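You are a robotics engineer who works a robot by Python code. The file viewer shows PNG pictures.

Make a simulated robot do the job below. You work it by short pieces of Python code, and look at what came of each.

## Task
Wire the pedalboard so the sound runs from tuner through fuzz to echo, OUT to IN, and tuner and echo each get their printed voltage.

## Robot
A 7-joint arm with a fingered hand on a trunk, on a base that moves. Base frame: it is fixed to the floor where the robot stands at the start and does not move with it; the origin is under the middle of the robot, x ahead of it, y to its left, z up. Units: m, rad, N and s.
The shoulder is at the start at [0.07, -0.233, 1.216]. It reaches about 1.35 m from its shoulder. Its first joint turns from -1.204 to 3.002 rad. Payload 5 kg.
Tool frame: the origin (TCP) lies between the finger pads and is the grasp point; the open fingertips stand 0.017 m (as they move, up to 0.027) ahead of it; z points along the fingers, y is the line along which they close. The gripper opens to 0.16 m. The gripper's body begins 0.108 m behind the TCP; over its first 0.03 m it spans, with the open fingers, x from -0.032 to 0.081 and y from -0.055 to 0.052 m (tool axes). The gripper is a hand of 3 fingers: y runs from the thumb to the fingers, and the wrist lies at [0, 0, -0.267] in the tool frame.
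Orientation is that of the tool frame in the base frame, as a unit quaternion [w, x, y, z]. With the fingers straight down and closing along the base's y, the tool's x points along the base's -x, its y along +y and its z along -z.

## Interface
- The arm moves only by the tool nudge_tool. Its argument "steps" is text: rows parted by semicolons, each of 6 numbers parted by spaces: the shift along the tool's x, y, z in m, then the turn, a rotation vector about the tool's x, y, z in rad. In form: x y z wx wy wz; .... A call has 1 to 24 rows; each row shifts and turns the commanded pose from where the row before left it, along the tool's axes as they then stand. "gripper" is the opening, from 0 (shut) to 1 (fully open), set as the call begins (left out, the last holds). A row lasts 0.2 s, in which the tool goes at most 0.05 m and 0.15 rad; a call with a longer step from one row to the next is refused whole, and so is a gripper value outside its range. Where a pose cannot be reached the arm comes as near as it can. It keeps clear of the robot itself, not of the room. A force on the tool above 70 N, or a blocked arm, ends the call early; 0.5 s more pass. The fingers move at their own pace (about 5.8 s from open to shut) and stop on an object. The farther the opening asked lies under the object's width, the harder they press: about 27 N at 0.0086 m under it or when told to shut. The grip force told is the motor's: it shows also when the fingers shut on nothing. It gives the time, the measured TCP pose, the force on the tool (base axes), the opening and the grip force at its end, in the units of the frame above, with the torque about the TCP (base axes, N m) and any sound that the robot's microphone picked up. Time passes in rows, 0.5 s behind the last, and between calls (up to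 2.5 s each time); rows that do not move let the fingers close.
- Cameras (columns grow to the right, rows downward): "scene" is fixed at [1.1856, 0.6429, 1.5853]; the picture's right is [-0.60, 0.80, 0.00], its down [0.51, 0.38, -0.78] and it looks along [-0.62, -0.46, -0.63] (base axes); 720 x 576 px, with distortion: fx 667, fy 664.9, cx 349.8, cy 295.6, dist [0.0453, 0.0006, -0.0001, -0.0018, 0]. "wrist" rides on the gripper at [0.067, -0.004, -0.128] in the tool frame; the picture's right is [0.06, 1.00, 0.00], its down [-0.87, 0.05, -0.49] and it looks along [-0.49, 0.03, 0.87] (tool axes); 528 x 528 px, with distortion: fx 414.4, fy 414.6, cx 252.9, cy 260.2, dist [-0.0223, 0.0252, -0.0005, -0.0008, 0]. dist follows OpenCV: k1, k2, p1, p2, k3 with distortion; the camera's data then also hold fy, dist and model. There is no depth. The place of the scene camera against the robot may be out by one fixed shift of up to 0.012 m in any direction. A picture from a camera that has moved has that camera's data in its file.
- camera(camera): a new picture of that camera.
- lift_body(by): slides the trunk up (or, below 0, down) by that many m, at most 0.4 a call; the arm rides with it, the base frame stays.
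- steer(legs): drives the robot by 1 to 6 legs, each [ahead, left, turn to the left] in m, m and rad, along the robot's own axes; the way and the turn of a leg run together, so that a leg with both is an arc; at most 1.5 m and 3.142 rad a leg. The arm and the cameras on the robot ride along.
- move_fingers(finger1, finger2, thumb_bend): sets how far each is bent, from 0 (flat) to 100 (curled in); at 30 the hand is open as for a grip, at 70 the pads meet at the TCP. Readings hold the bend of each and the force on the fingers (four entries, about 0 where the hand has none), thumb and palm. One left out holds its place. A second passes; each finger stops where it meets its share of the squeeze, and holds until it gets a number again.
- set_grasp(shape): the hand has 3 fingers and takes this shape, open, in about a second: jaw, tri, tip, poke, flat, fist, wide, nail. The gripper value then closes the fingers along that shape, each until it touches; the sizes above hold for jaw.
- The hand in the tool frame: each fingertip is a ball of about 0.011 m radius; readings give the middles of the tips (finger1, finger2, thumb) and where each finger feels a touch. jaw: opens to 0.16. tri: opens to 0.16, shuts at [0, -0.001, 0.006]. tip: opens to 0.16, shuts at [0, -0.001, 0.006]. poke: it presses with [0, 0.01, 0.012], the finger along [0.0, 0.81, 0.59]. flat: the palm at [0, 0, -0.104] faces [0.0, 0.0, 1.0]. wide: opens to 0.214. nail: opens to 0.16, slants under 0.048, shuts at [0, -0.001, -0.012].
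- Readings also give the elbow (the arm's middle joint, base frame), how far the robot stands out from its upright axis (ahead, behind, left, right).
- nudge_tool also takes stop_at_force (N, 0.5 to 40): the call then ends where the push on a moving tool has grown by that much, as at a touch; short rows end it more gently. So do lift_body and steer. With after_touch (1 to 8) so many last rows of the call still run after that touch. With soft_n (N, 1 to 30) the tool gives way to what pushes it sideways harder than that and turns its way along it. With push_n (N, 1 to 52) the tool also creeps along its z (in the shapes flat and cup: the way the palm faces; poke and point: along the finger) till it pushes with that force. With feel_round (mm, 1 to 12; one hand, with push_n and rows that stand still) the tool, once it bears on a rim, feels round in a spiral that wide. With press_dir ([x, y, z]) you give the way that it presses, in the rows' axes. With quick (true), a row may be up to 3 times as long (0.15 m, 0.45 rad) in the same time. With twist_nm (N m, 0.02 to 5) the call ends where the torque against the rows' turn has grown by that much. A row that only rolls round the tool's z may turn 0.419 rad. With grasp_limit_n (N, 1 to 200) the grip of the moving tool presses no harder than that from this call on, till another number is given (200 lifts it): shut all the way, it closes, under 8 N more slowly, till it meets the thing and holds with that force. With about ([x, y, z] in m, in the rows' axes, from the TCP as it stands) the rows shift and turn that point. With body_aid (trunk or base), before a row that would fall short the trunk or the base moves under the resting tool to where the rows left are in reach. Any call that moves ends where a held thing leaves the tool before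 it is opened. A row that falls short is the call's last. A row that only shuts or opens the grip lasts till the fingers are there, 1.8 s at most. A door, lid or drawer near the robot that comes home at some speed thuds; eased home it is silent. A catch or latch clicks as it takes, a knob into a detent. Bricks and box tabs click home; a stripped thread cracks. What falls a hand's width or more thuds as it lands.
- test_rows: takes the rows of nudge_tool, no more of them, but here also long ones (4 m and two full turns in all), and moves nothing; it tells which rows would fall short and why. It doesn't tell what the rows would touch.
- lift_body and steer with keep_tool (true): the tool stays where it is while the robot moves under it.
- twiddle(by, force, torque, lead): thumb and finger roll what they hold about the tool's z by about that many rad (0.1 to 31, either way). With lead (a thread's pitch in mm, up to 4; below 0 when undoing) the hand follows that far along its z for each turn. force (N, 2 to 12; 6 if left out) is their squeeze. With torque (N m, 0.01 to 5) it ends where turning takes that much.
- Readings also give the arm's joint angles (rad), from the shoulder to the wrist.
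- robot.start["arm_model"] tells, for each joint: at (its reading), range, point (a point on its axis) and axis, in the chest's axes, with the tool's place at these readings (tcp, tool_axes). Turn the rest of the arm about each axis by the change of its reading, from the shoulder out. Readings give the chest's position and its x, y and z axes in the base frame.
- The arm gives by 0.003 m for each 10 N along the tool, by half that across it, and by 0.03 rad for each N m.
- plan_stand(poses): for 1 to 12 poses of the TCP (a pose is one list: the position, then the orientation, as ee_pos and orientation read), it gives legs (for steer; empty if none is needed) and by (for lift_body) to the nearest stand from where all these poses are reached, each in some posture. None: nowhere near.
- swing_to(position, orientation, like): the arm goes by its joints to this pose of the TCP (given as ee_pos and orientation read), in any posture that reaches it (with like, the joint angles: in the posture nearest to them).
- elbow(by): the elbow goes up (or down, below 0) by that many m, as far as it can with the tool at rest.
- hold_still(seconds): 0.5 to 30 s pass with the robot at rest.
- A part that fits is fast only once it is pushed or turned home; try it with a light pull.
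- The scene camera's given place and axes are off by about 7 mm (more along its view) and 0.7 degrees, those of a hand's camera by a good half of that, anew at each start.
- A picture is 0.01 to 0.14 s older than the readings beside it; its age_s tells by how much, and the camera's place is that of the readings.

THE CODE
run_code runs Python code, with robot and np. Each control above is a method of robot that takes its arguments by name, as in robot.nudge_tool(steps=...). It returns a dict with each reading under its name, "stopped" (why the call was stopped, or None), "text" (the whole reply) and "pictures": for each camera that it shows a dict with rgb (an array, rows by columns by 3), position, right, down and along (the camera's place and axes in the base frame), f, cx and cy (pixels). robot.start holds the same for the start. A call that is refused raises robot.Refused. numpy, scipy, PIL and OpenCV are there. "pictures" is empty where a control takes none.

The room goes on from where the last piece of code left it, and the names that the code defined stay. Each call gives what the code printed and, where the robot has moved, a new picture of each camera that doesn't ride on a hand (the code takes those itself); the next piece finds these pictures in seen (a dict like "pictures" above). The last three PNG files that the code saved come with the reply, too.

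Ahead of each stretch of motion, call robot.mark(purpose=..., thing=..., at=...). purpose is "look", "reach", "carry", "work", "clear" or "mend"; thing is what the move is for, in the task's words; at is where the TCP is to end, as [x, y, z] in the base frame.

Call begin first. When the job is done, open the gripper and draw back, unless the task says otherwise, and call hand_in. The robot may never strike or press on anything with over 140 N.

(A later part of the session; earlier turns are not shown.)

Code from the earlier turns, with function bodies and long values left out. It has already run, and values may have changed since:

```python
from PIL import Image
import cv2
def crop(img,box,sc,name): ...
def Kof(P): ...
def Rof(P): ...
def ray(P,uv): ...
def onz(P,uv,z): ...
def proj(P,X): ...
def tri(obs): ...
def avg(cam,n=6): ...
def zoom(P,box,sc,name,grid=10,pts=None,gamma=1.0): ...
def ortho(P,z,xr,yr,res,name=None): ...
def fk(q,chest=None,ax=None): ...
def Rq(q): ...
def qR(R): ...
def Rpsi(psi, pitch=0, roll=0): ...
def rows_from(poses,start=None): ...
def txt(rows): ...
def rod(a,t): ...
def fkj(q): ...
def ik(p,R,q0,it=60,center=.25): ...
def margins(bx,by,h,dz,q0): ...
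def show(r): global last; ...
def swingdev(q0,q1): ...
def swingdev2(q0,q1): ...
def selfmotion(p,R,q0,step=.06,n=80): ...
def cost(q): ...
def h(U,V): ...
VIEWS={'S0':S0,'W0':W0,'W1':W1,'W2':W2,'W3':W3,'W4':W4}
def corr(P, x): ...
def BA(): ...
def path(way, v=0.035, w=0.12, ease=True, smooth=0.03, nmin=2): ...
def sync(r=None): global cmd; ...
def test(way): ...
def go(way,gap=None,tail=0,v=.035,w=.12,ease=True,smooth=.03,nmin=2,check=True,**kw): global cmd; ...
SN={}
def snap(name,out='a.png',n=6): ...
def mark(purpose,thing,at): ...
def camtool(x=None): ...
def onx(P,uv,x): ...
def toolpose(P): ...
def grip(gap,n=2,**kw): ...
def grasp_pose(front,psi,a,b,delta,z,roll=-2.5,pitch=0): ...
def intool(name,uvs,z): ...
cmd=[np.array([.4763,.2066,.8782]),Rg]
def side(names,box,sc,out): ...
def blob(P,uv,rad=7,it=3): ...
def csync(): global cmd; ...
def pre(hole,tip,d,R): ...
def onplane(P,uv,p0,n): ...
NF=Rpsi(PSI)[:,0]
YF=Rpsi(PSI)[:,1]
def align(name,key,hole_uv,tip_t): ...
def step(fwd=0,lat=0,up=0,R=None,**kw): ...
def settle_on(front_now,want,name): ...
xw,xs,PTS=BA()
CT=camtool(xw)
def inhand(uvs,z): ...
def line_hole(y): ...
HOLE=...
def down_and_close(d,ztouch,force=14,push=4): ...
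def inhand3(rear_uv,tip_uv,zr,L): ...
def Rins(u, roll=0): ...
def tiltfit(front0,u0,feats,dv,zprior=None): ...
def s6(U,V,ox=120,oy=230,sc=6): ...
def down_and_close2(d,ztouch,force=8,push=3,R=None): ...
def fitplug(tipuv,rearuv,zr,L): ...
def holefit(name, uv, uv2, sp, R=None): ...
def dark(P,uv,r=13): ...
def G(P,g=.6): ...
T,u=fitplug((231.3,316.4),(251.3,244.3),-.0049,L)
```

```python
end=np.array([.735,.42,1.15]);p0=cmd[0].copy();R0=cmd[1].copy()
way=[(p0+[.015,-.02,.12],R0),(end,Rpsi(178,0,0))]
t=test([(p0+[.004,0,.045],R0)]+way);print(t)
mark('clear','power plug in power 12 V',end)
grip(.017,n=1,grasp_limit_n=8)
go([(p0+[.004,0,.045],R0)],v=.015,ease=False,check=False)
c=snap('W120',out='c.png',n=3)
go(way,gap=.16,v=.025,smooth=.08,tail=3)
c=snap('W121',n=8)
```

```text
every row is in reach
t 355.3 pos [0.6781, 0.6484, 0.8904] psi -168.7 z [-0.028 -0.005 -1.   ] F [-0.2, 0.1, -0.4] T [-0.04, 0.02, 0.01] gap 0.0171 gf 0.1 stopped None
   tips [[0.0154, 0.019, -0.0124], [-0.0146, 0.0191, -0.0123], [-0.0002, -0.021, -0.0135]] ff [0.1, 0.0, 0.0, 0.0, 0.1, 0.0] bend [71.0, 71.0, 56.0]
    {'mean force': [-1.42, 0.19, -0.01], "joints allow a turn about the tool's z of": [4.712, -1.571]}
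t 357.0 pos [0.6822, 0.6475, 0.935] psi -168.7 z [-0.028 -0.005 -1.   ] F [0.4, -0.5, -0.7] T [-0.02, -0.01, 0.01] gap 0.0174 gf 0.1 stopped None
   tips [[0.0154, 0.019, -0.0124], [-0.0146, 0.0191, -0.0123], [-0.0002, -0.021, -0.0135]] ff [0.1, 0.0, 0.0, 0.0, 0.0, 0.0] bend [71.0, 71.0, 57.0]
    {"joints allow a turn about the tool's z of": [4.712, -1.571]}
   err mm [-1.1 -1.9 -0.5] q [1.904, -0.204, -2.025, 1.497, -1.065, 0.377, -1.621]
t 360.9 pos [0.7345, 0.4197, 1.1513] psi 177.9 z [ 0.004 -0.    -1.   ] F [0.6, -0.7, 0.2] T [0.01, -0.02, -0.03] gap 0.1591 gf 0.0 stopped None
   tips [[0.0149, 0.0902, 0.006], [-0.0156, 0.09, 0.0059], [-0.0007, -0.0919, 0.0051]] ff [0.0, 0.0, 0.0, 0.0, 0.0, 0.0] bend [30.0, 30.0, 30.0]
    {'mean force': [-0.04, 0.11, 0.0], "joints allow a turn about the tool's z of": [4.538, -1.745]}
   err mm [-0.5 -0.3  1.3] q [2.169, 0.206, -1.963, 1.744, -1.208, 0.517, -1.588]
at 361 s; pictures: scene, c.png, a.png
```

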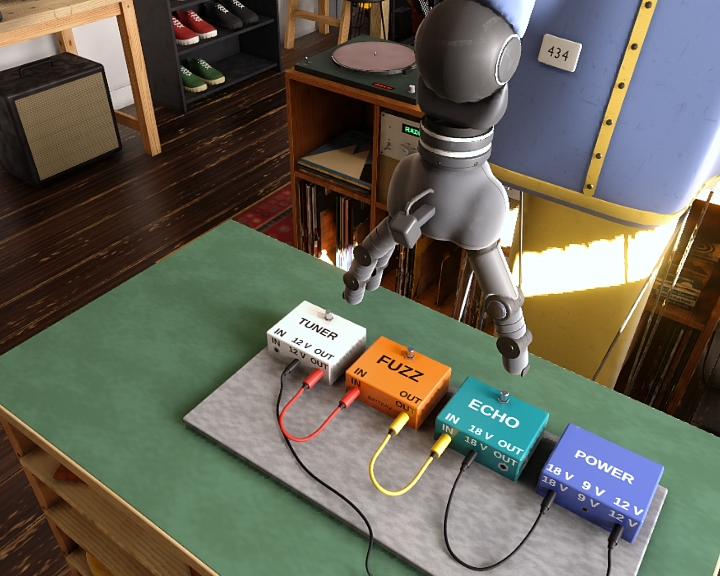

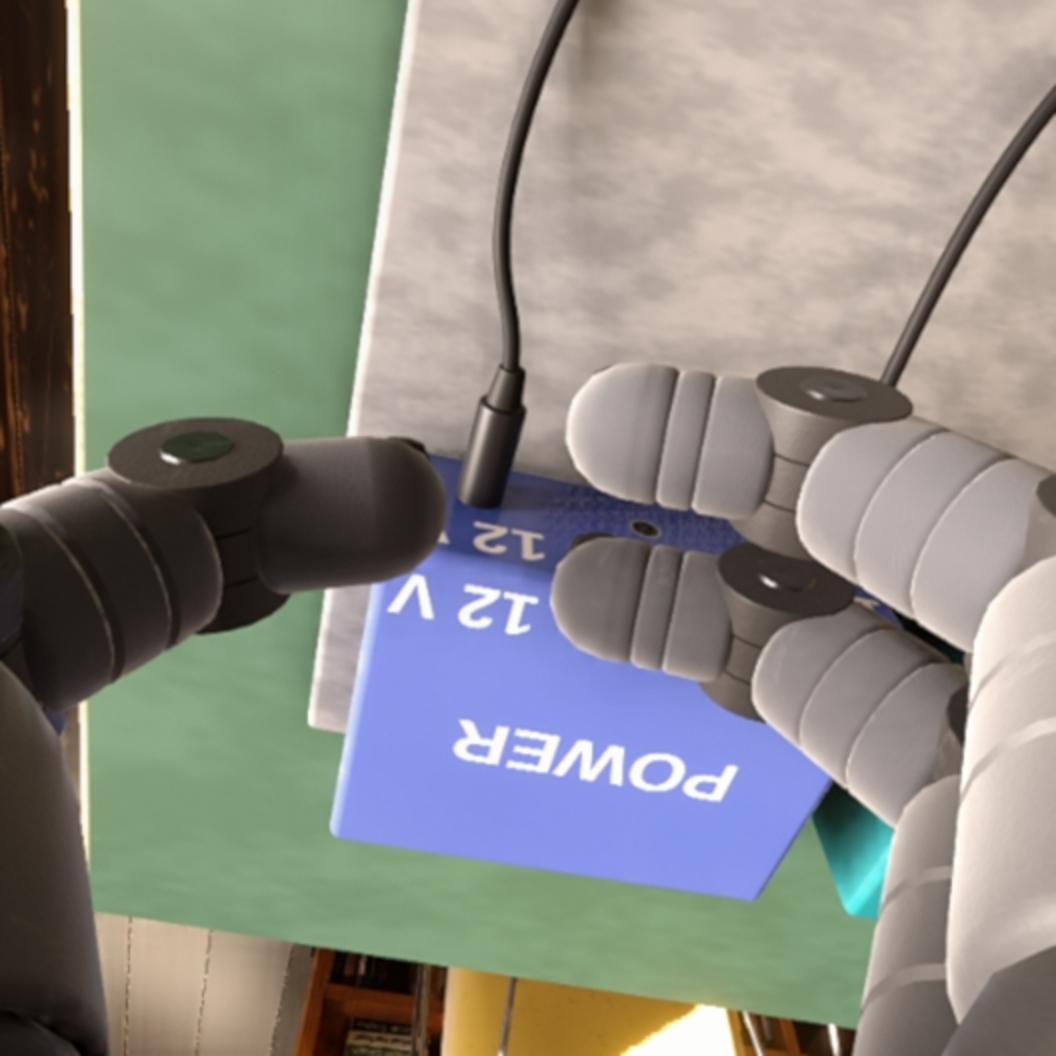

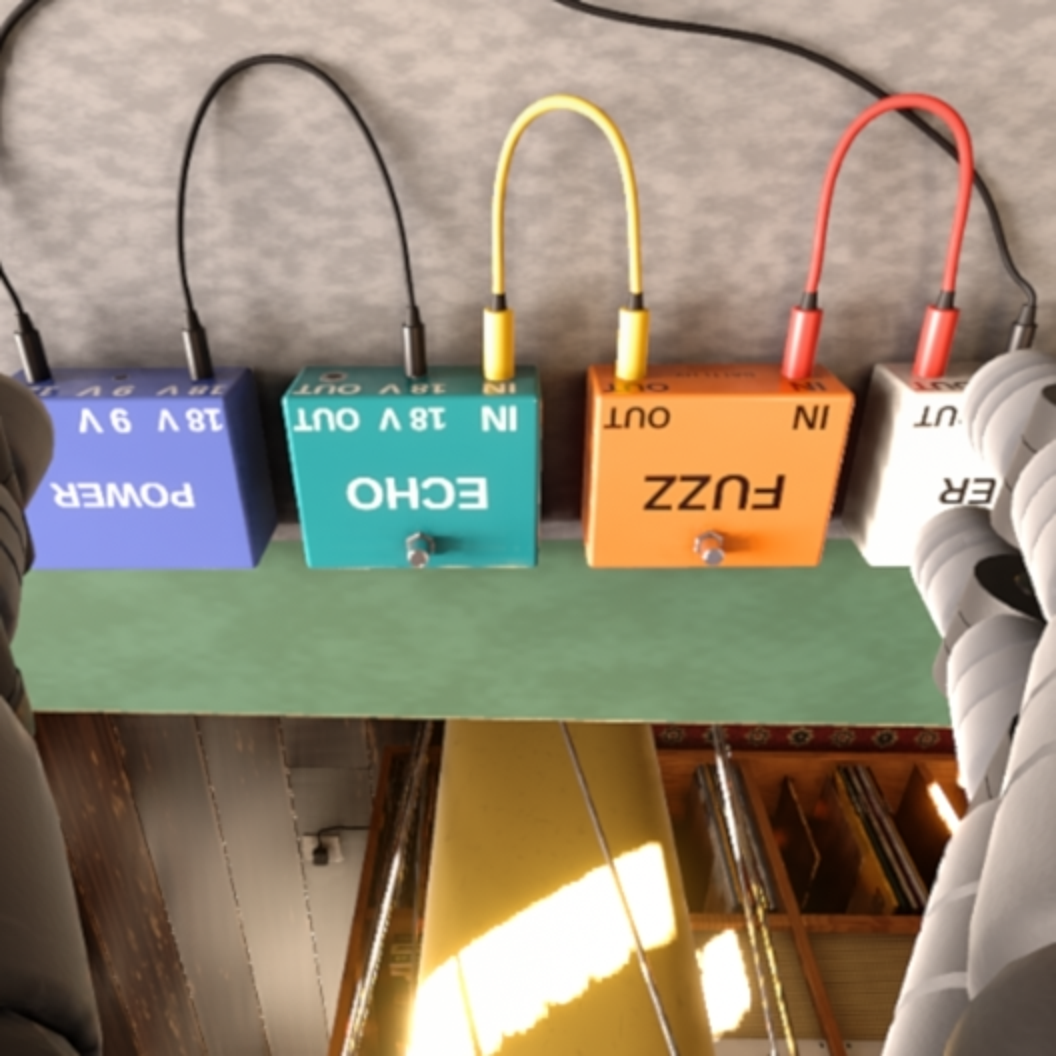

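```python
W=VIEWS['W121']['rgb']
top=np.array(Image.fromarray(W).crop((0,135,280,215)).resize((1400,400),Image.BICUBIC));bot=np.array(Image.fromarray(W).crop((248,135,528,215)).resize((1400,400),Image.BICUBIC))
Image.fromarray(np.vstack([top,bot])).save('a.png')
ims=[np.array(Image.fromarray(SN[k]['rgb']).crop((268,345,328,400)).resize((660,605),Image.BICUBIC)) for k in ('W110','W121')]
Image.fromarray(np.hstack(ims)).save('b.png')
ims=[np.array(Image.fromarray(P['rgb']).crop((170,285,690,576)).resize((1170,655),Image.BICUBIC)) for P in (robot.start['pictures']['scene'],SN['W121'])]
Image.fromarray(np.vstack(ims)).save('c.png')
```

```text
at 361 s; pictures: a.png, b.png, c.png
```

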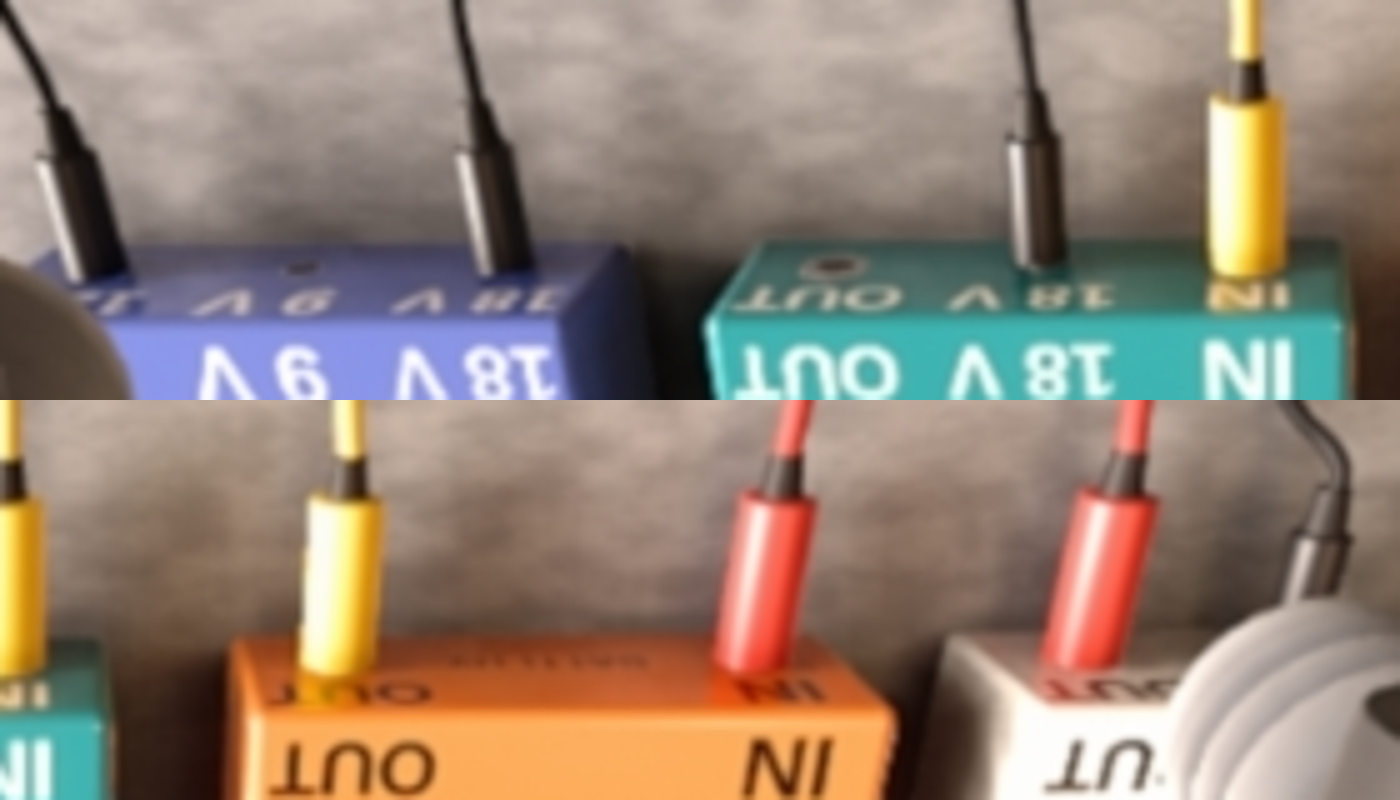

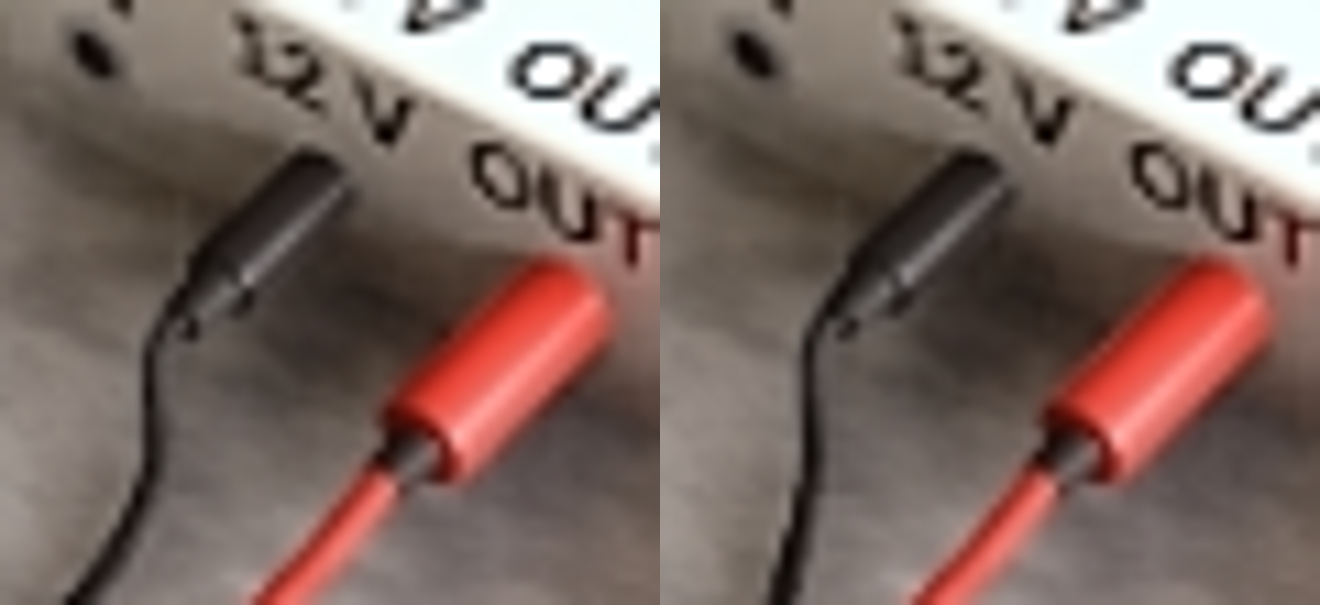

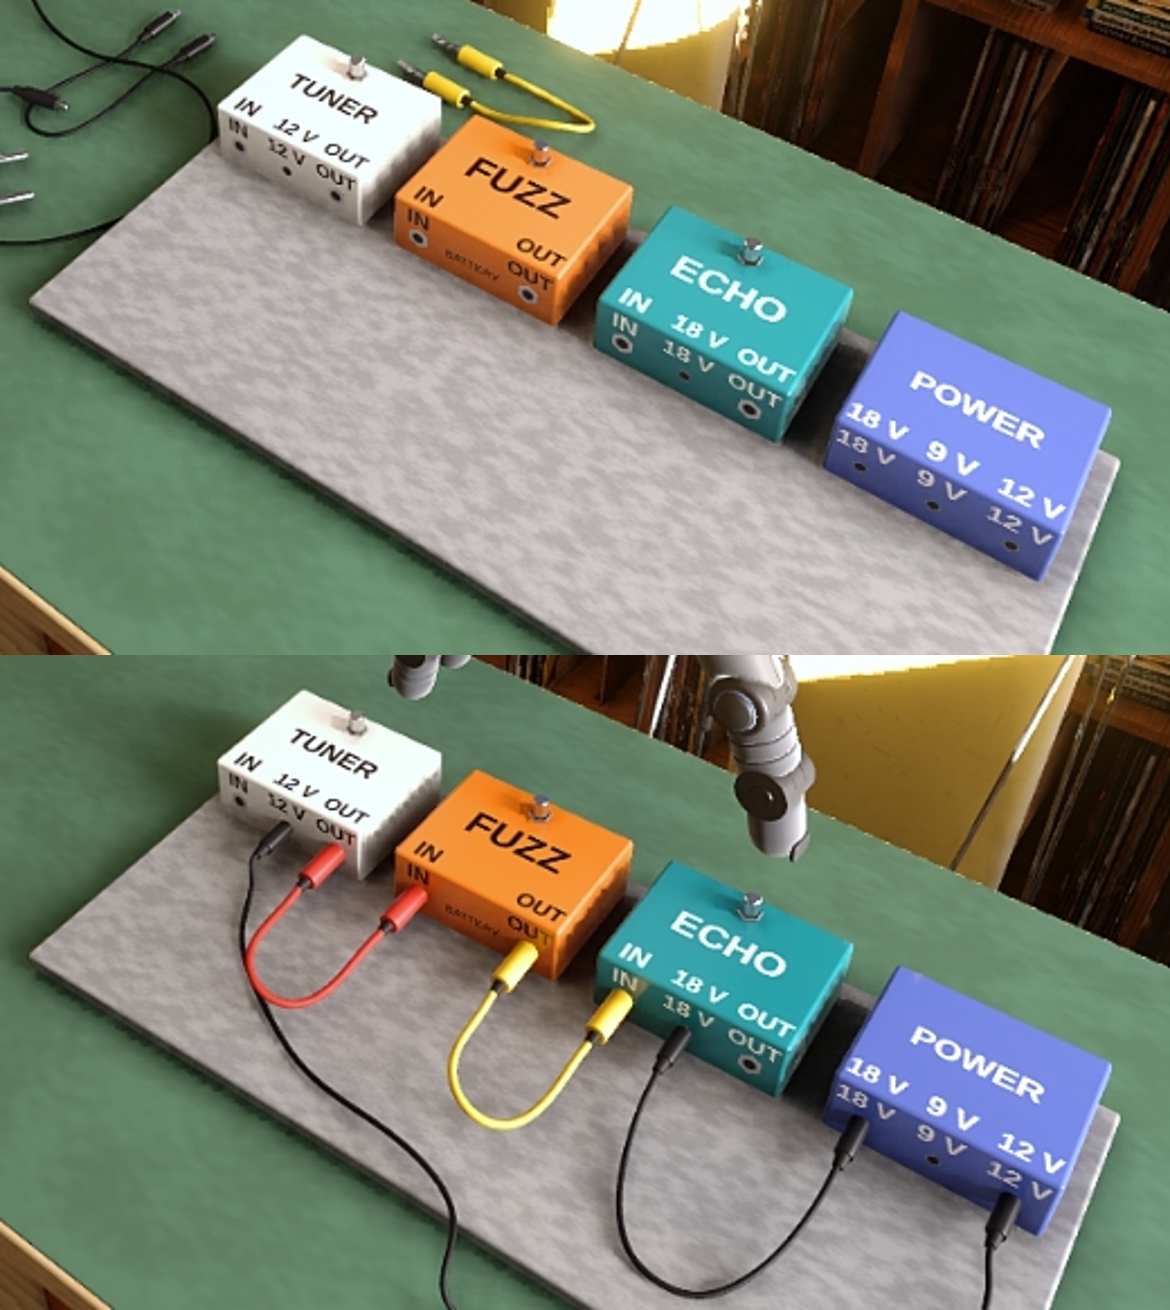

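```python
c=snap('W122',out=None,n=16)
def strip(P,key,z=.8935,res=.0001,g=.6,dy=0):
    a=np.arange(.042,-.008,-res);b=np.arange(-.011,.011,res)
    A,B=np.meshgrid(a,b,indexing='ij');Xw=HOLE[key][None]+A.reshape(-1,1)*NF+(B.reshape(-1,1)+dy)*YF;Xw[:,2]=z
    uv=proj(P,Xw).reshape(*A.shape,2).astype(np.float32);im=cv2.remap(G(P,g),uv[...,0],uv[...,1],cv2.INTER_CUBIC)
    for m in range(0,41,5): im[int((.042-m*1e-3)/res),:25]=(255,255,0)
    return im
rows=[]
for P in (c,corr(SN['W122'],xs)):
    rows.append(np.hstack([strip(P,'p12'),strip(P,'p18',dy=-.04),strip(P,'p18'),strip(P,'eP',dy=-.04),strip(P,'eP'),strip(P,'eIN'),strip(P,'tP')]))
Image.fromarray(np.vstack(rows)).save('a.png')
ims=[]
for n in ['W85','W87','W93','W95']:
    zoom(VIEWS[n],(215,285,270,335),11,'t.jpg',10,gamma=.4);ims.append(np.array(Image.open('t.jpg')))
Image.fromarray(np.vstack([np.hstack(ims[:2]),np.hstack(ims[2:])])).save('b.png')
```

```text
at 361 s; pictures: a.png, b.png
```

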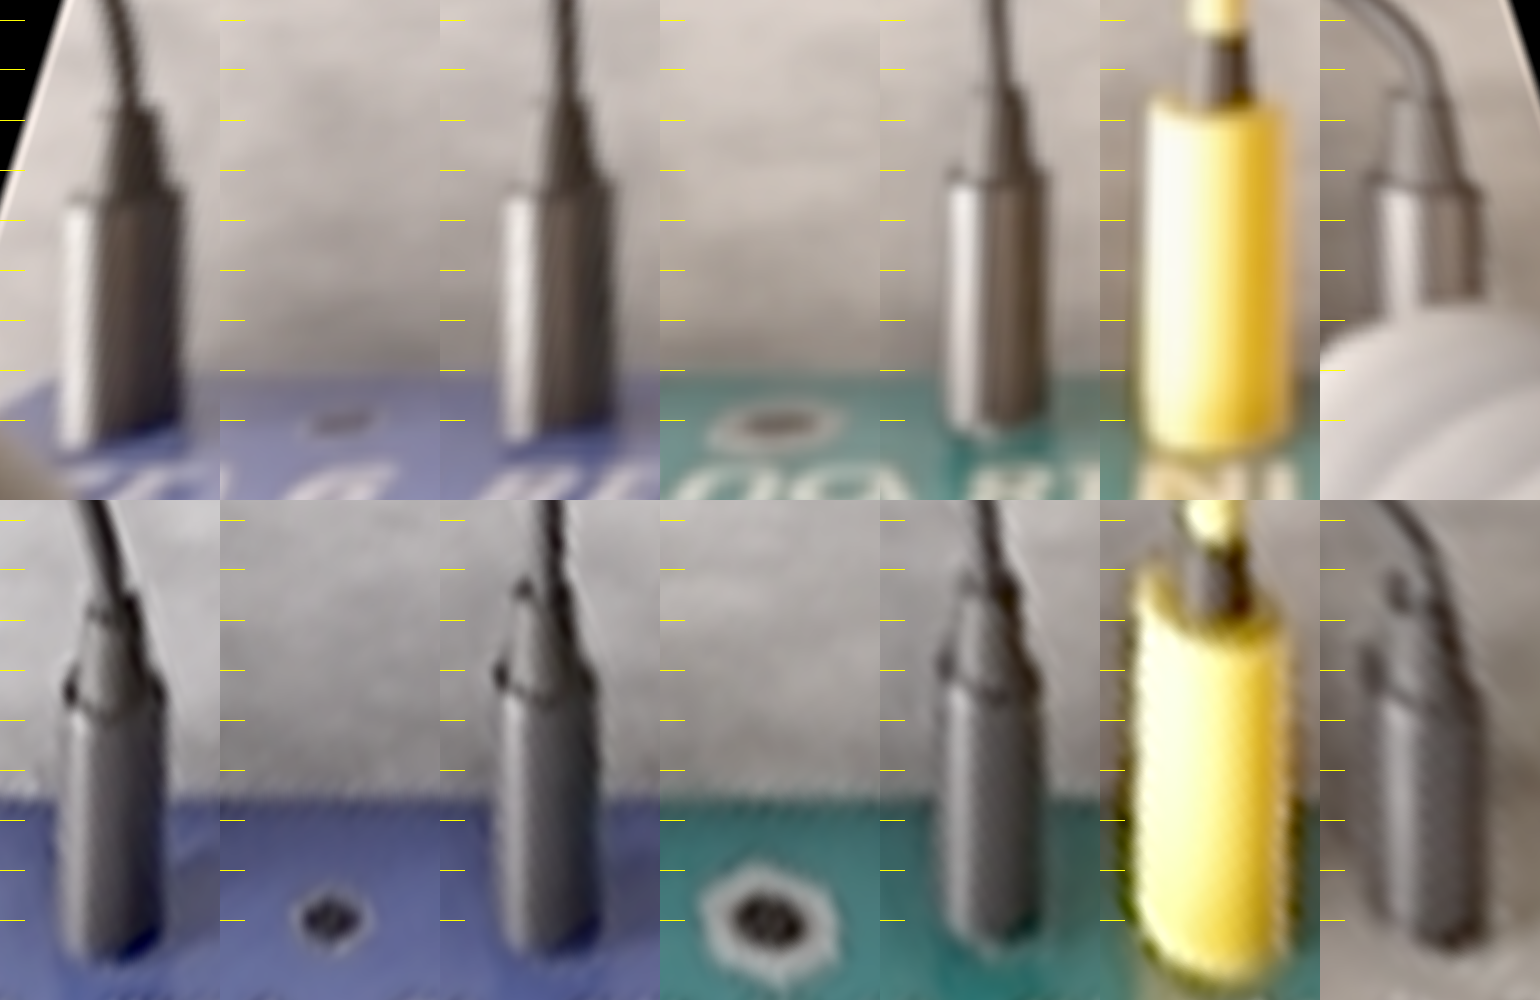

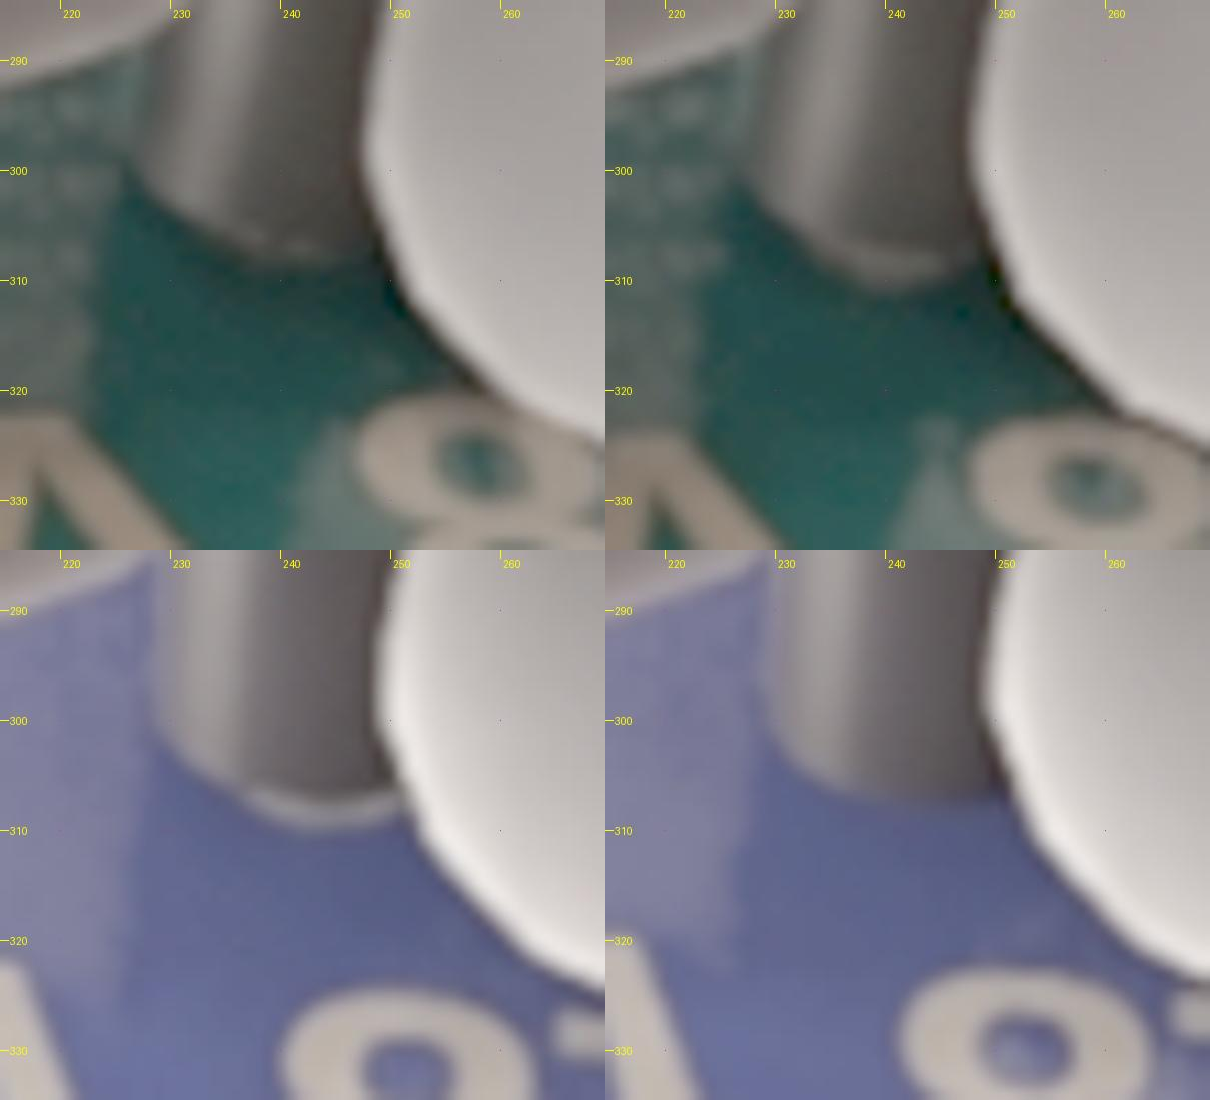

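```python
rows=[]
for P in (c,corr(SN['W122'],xs)):
    rows.append(np.hstack([strip(P,'eP',dy=-.04,g=1),strip(P,'eIN',g=1.6),strip(P,'fOUT',g=1.6),strip(P,'fIN',g=1),strip(P,'tOUT',g=1),strip(P,'tP',dy=.04,g=1)]))
Image.fromarray(np.vstack(rows)).save('a.png')
zoom(VIEWS['W105'],(40,310,340,400),5,'b.png',10,gamma=.7)
ks=[k for k in VIEWS if 'r' in VIEWS[k] and VIEWS[k]['r'].get('heard')];print([(k,VIEWS[k]['r']['heard'],VIEWS[k]['r']['ee_pos']) for k in ks])
ims=[]
for k in ks:
    if int(k[1:])<80:
        col=[]
        for n in (k,'W%d'%(int(k[1:])+1)):
            zoom(VIEWS[n],(205,295,275,345),5,'t.jpg',10,gamma=.6);col.append(np.array(Image.open('t.jpg')))
        ims.append(np.vstack(col))
Image.fromarray(np.hstack(ims)).save('c.png')
```

```text
[('W39', 'snap', [0.6873, 0.4243, 0.8837]), ('W47', 'snap', [0.6876, 0.3609, 0.8865]), ('W64', 'snap', [0.6889, 0.2811, 0.8891]), ('W72', 'snap', [0.6929, 0.2154, 0.8857]), ('W85', 'snap', [0.6833, 0.4628, 0.8899]), ('W94', 'snap', [0.6803, 0.5674, 0.8898]), ('W108', 'snap', [0.6918, 0.1771, 0.892]), ('W118', 'snap', [0.6776, 0.6474, 0.8897])]
at 361 s; pictures: a.png, b.png, c.png
```

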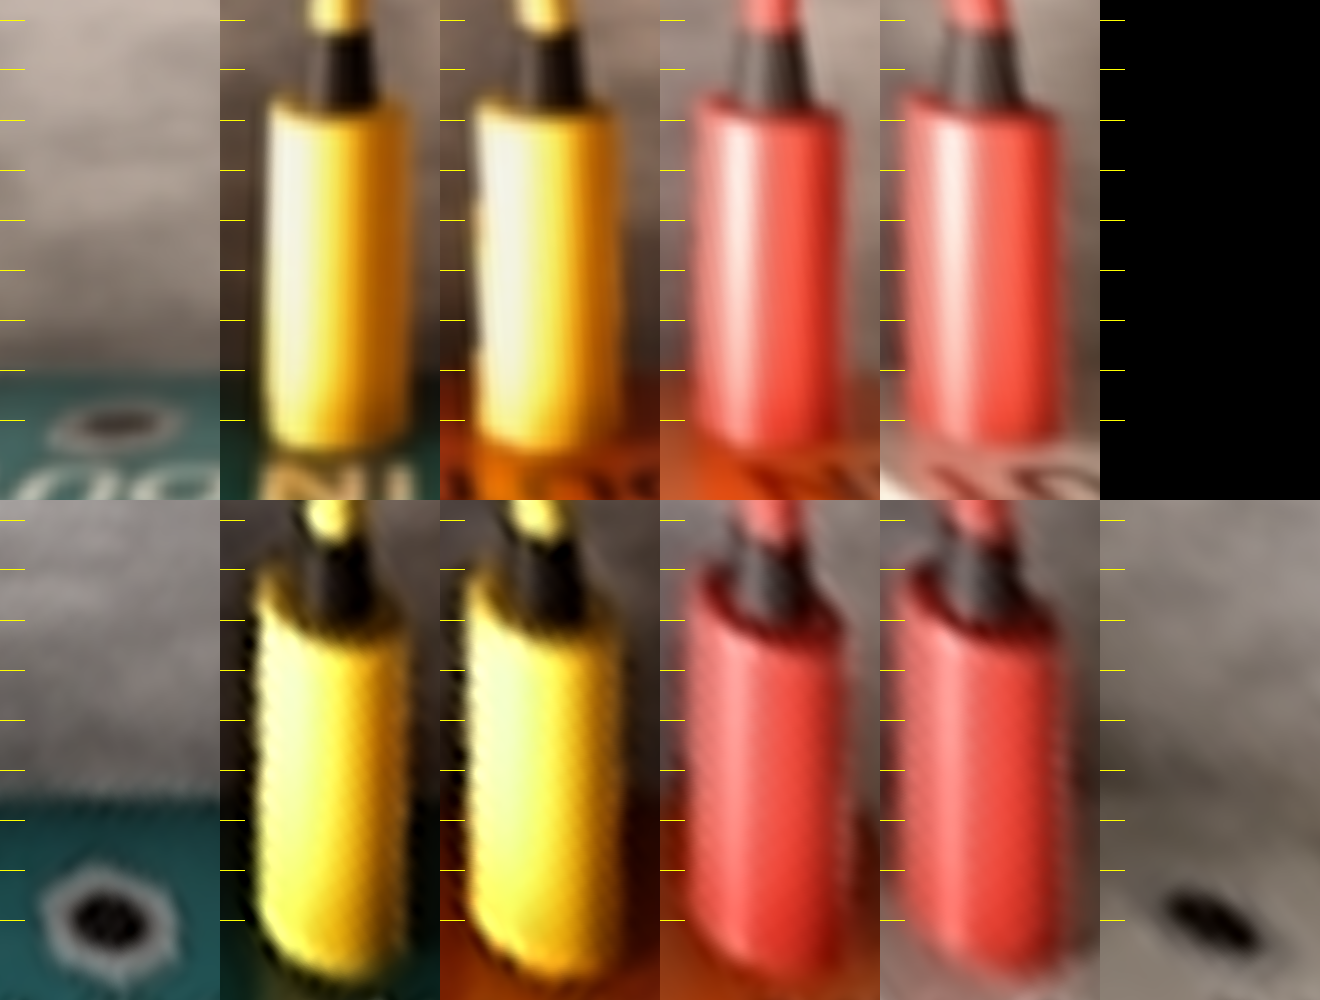

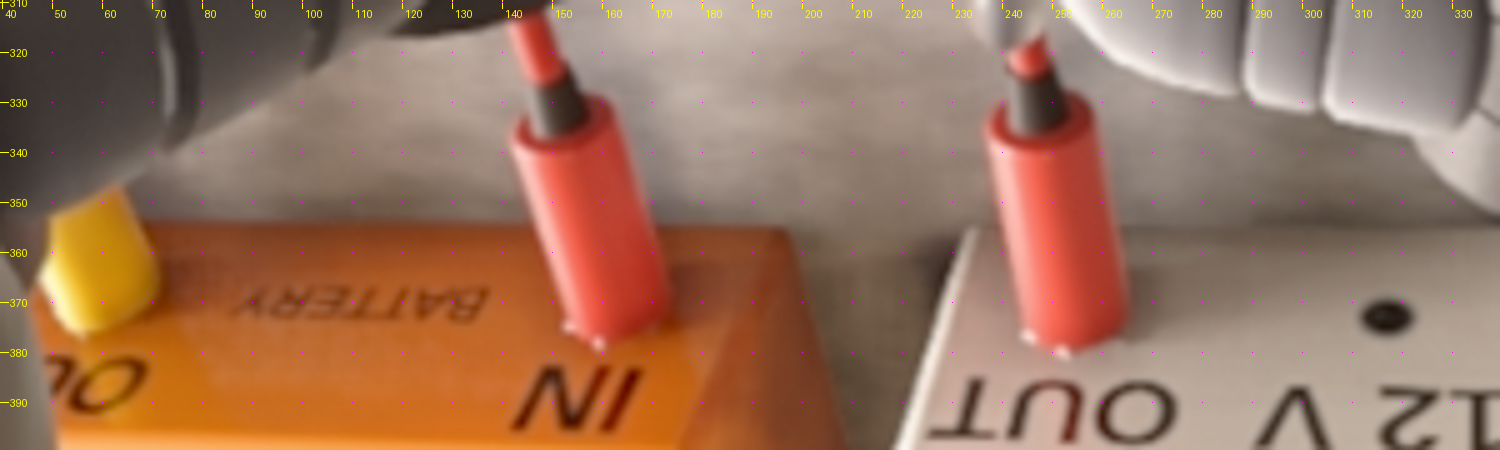

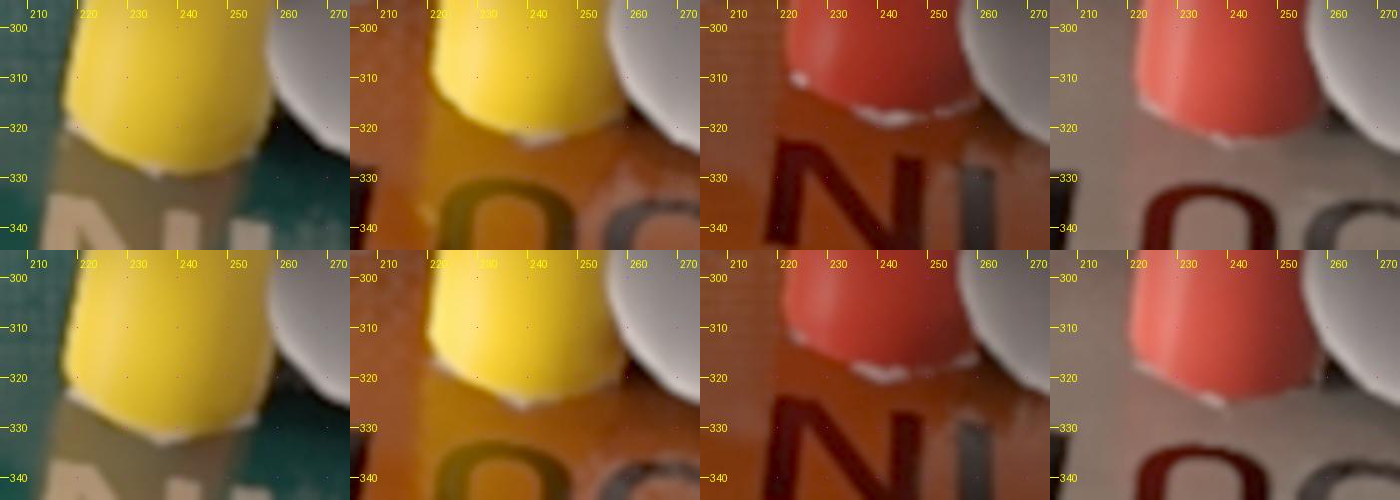

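```python
U9=np.array([np.cos(np.radians(9)),np.sin(np.radians(9)),-.02]);U9/=np.linalg.norm(U9)
def regrip_pose(Hw,out,roll):
    R=Rins(U9,roll);return Hw+NF*out-R@np.array([0,.0004,-.0055]),R
csync()
pg,Rg=regrip_pose(np.array([.6584,.5668,.8942]),.023,0);print(pg)
way=[(pg+[.025,-.03,.12],Rg),(pg+[.006,0,.035],Rg)]
mark('mend','press power plug in power 18 V fully home',pg)
r=go(way,gap=.017,v=.014,smooth=.08,tail=1)
if r['finger_gap']>.02: r=grip(.017,n=1)
c=snap('W123')
```

```text
[0.6812 0.5678 0.8887]
t 365.7 pos [0.6866, 0.5674, 0.9259] psi -169.7 z [-0.026  0.002 -1.   ] F [1.5, 0.7, 0.6] T [-0.02, 0.02, -0.01] gap 0.0178 gf 0.1 stopped None
   tips [[0.0156, 0.0184, -0.0123], [-0.0155, 0.0185, -0.0119], [-0.0001, -0.0199, -0.0125]] ff [0.0, 0.0, 0.0, 0.1, 0.0, 0.0] bend [71.0, 71.0, 57.0]
    {"joints allow a turn about the tool's z of": [4.712, -1.571]}
   err mm [-0.6 -0.4  2.2] q [1.902, -0.065, -2.044, 1.644, -1.044, 0.305, -1.616]
at 366 s; pictures: scene, a.png
```

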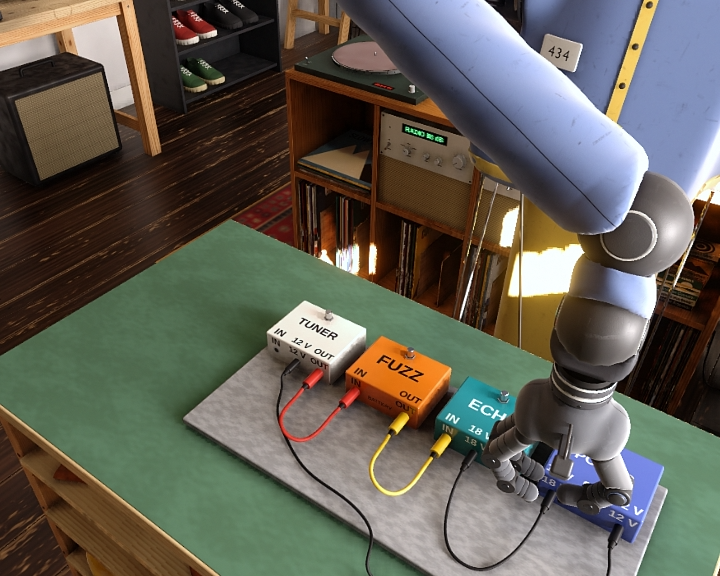

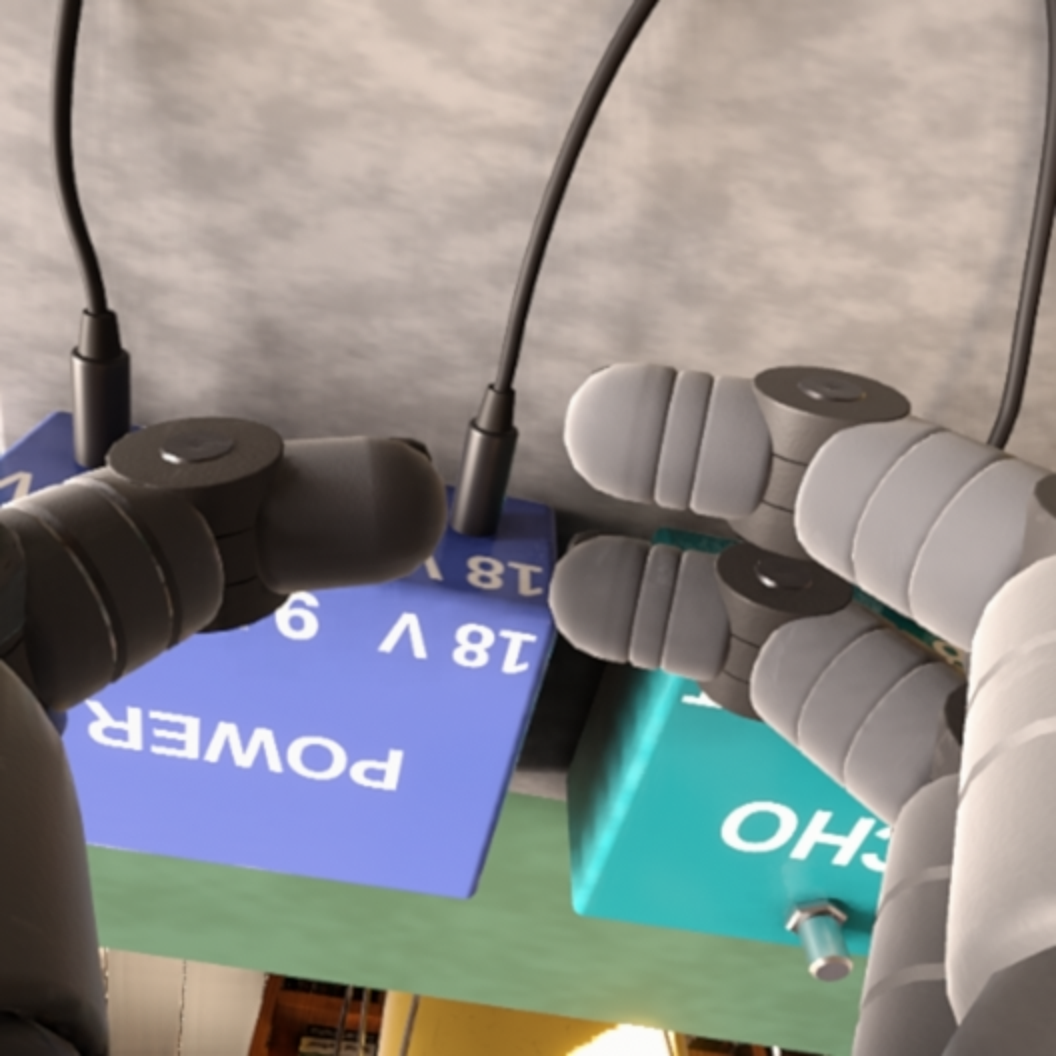

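```python
def flatfit(uv,uv2,sp,R):
    n=R.T@np.array([0,0,1.]);o,d1=ray(CT,uv);_,d2=ray(CT,uv2);a=d1/abs(d1@n);b=d2/abs(d2@n);k=sp/abs((R@(a-b))@YF);return o+k*a,o+k*b
A,B=flatfit(h(493,426),h(101,353),.080,cmd[1]);print(cmd[0]+cmd[1]@A,'prouder than p12 by',(cmd[1]@(A-B))@NF*1e3)
X=intool('W123',[h(477,528),h(493,426)],.8942)
pg=cmd[0]+cmd[1]@(A-np.array([0,.0004,-.0055]));print(pg)
r=go([(pg+[.002,0,.012],cmd[1]),(pg,cmd[1])],v=.01,tail=1)
c=snap('W124')
side(['W118','W124'],(200,200,290,360),6,'b.png')
```

```text
[0.6818 0.5687 0.8903] prouder than p12 by 1.4080384556327004
[0.6582 0.5658 0.8942] [-27.6  -4.   30.8]
[0.6828 0.5679 0.8942] [-2.9 -1.7 30.2]
heading 184.8 len [24.7]
[0.6816 0.569  0.8848]
t 367.2 pos [0.6821, 0.5686, 0.8873] psi -169.7 z [-0.026  0.002 -1.   ] F [0.6, 0.8, -0.1] T [0.0, -0.01, -0.02] gap 0.0178 gf 0.0 stopped None
   tips [[0.0156, 0.0184, -0.0123], [-0.0155, 0.0185, -0.0119], [-0.0001, -0.0199, -0.0125]] ff [0.0, 0.1, 0.0, 0.0, 0.0, 0.0] bend [71.0, 71.0, 57.0]
    {"joints allow a turn about the tool's z of": [4.712, -1.571]}
   err mm [ 0.5 -0.4  2.5] q [1.855, -0.079, -2.068, 1.635, -1.025, 0.262, -1.613]
at 367 s; pictures: scene, a.png, b.png
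```

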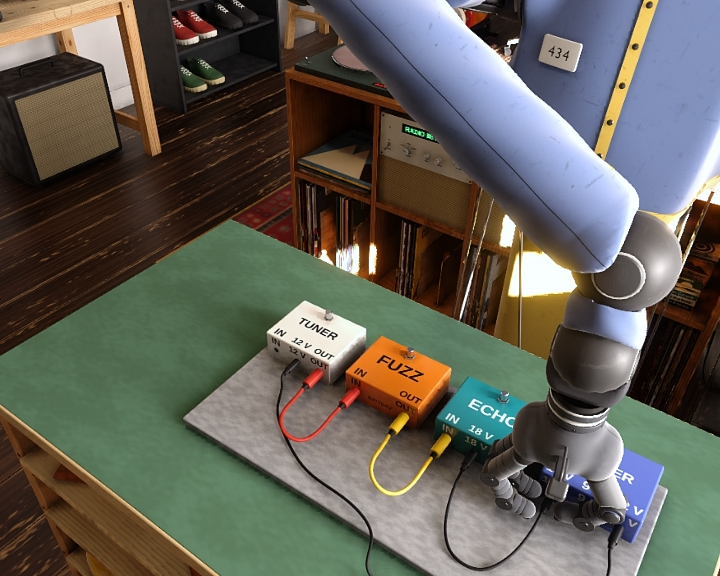

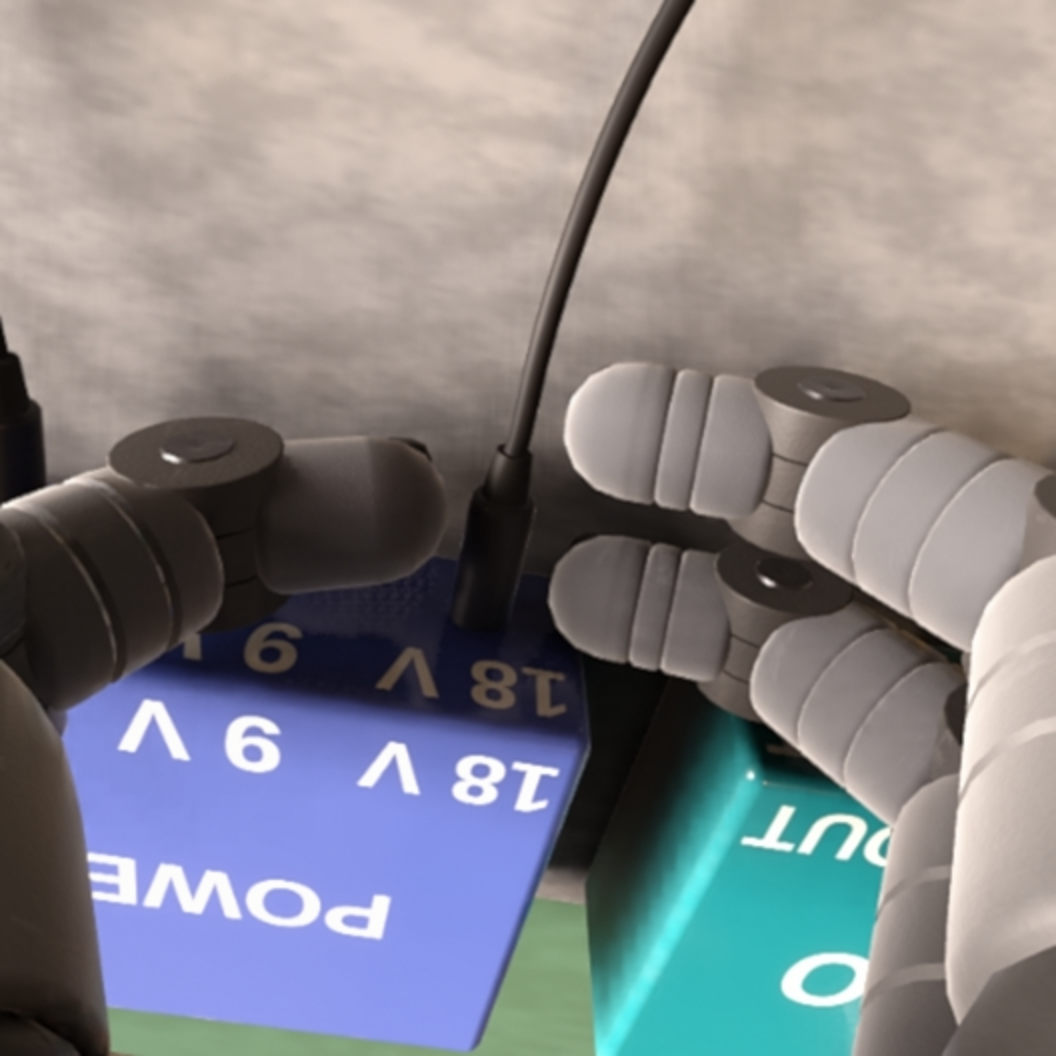

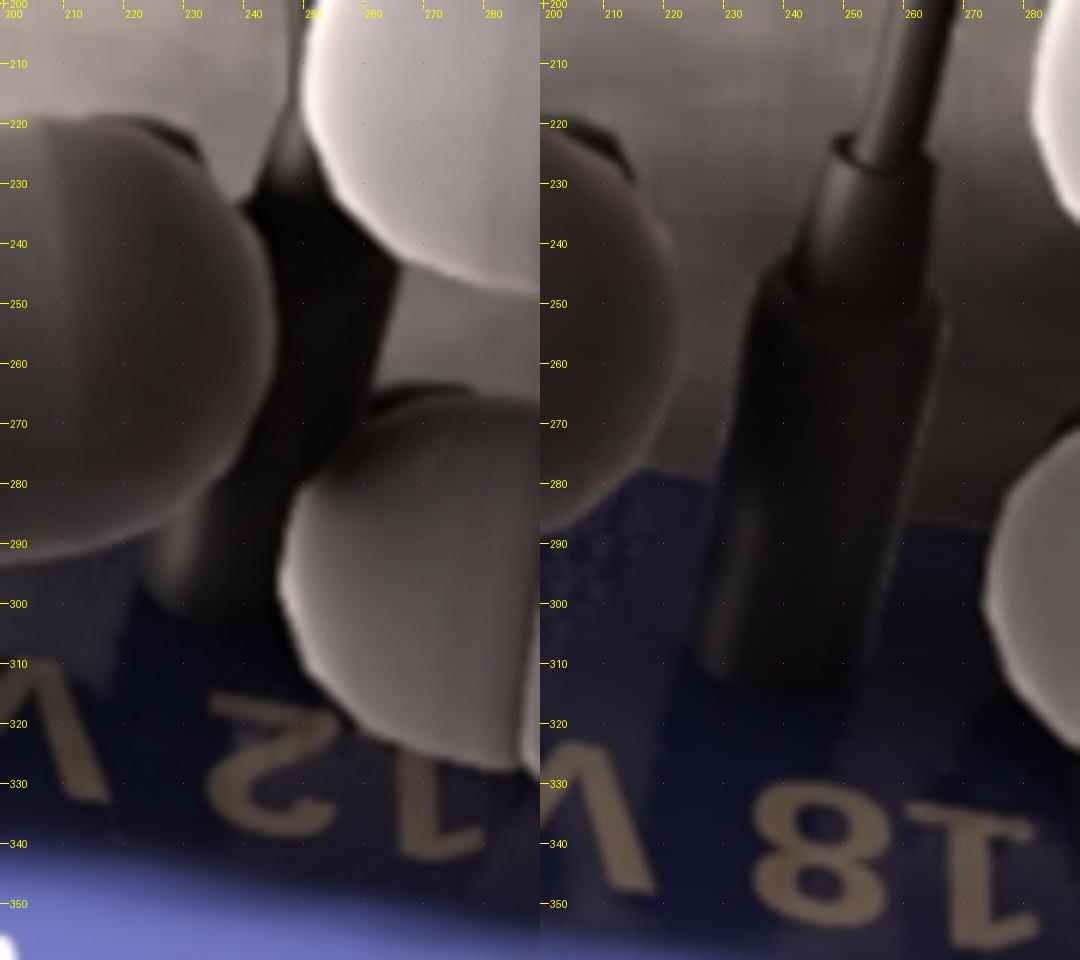

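```python
r=step(.0007,up=.0013,gap=0,grasp_limit_n=17,tail=4)
if r['gripper_force']<10: r=grip(0,n=1)
c=snap('W125',out=None)
mark('work','press power plug in power 18 V fully home',cmd[0]-NF*.0015)
r=step(.0062,stop_at_force=17,tail=1,v=.0013)
c=snap('W126')
ims=[]
for n in ['W124','W125','W126']:
    zoom(VIEWS[n],(205,215,280,360),6,'t.jpg',10,gamma=.5);ims.append(np.array(Image.open('t.jpg')))
Image.fromarray(np.hstack(ims)).save('b.png')
```

```text
t 369.8 pos [0.6806, 0.5696, 0.8878] psi -169.7 z [-0.026  0.002 -1.   ] F [2.2, -0.9, 0.0] T [0.04, 0.01, -0.01] gap 0.0009 gf 4.6 stopped None
   tips [[0.0156, 0.0083, -0.0112], [-0.0149, 0.0112, -0.0124], [0.0, -0.015, -0.0131]] ff [1.3, 2.2, 0.0, 0.0, 6.0, 0.1] bend [75.0, 74.0, 60.0]
    {'mean force': [1.3, -0.2, 0.3], 'touch': [[0.0084, 0.0022, -0.0079], [-0.0137, 0.0026, -0.0079], [-0.0004, -0.0062, -0.0098]], "joints allow a turn about the tool's z of": [4.712, -1.571]}
   err mm [-0.3  0.6  1.7] q [1.857, -0.077, -2.066, 1.635, -1.025, 0.264, -1.611]
t 370.1 pos [0.6806, 0.5696, 0.8878] psi -169.7 z [-0.026  0.002 -1.   ] F [2.0, 0.5, 1.5] T [-0.02, 0.02, -0.03] gap 0.0009 gf 5.1 stopped None
   tips [[0.0156, 0.0083, -0.0112], [-0.0149, 0.0112, -0.0124], [0.0, -0.015, -0.0131]] ff [1.3, 2.2, 0.1, 0.1, 6.0, 0.0] bend [75.0, 74.0, 60.0]
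    {'mean force': [1.29, -0.51, 1.11], 'touch': [[0.0084, 0.0022, -0.0089], [-0.0138, 0.0028, -0.0088], [-0.0011, -0.0057, -0.0087]], "joints allow a turn about the tool's z of": [4.712, -1.571]}
t 371.6 pos [0.679, 0.5674, 0.8888] psi -169.9 z [-0.022  0.004 -1.   ] F [14.4, 0.9, 1.8] T [-0.05, 0.12, 0.0] gap 0.0009 gf 5.2 stopped None
   tips [[0.0149, 0.009, -0.0118], [-0.0151, 0.0113, -0.0116], [0.0, -0.015, -0.0131]] ff [4.6, 5.7, 0.0, 0.1, 5.5, 0.1] bend [75.0, 74.0, 60.0]
    {'touch': [[0.0102, 0.0023, -0.0079], [-0.0205, 0.0072, -0.0095], [-0.0004, -0.0057, -0.0081]], "joints allow a turn about the tool's z of": [4.712, -1.571]}
   err mm [ 4.3 -1.5  2.7] q [1.859, -0.075, -2.063, 1.646, -1.026, 0.257, -1.602]
at 372 s; pictures: scene, a.png, b.png
```

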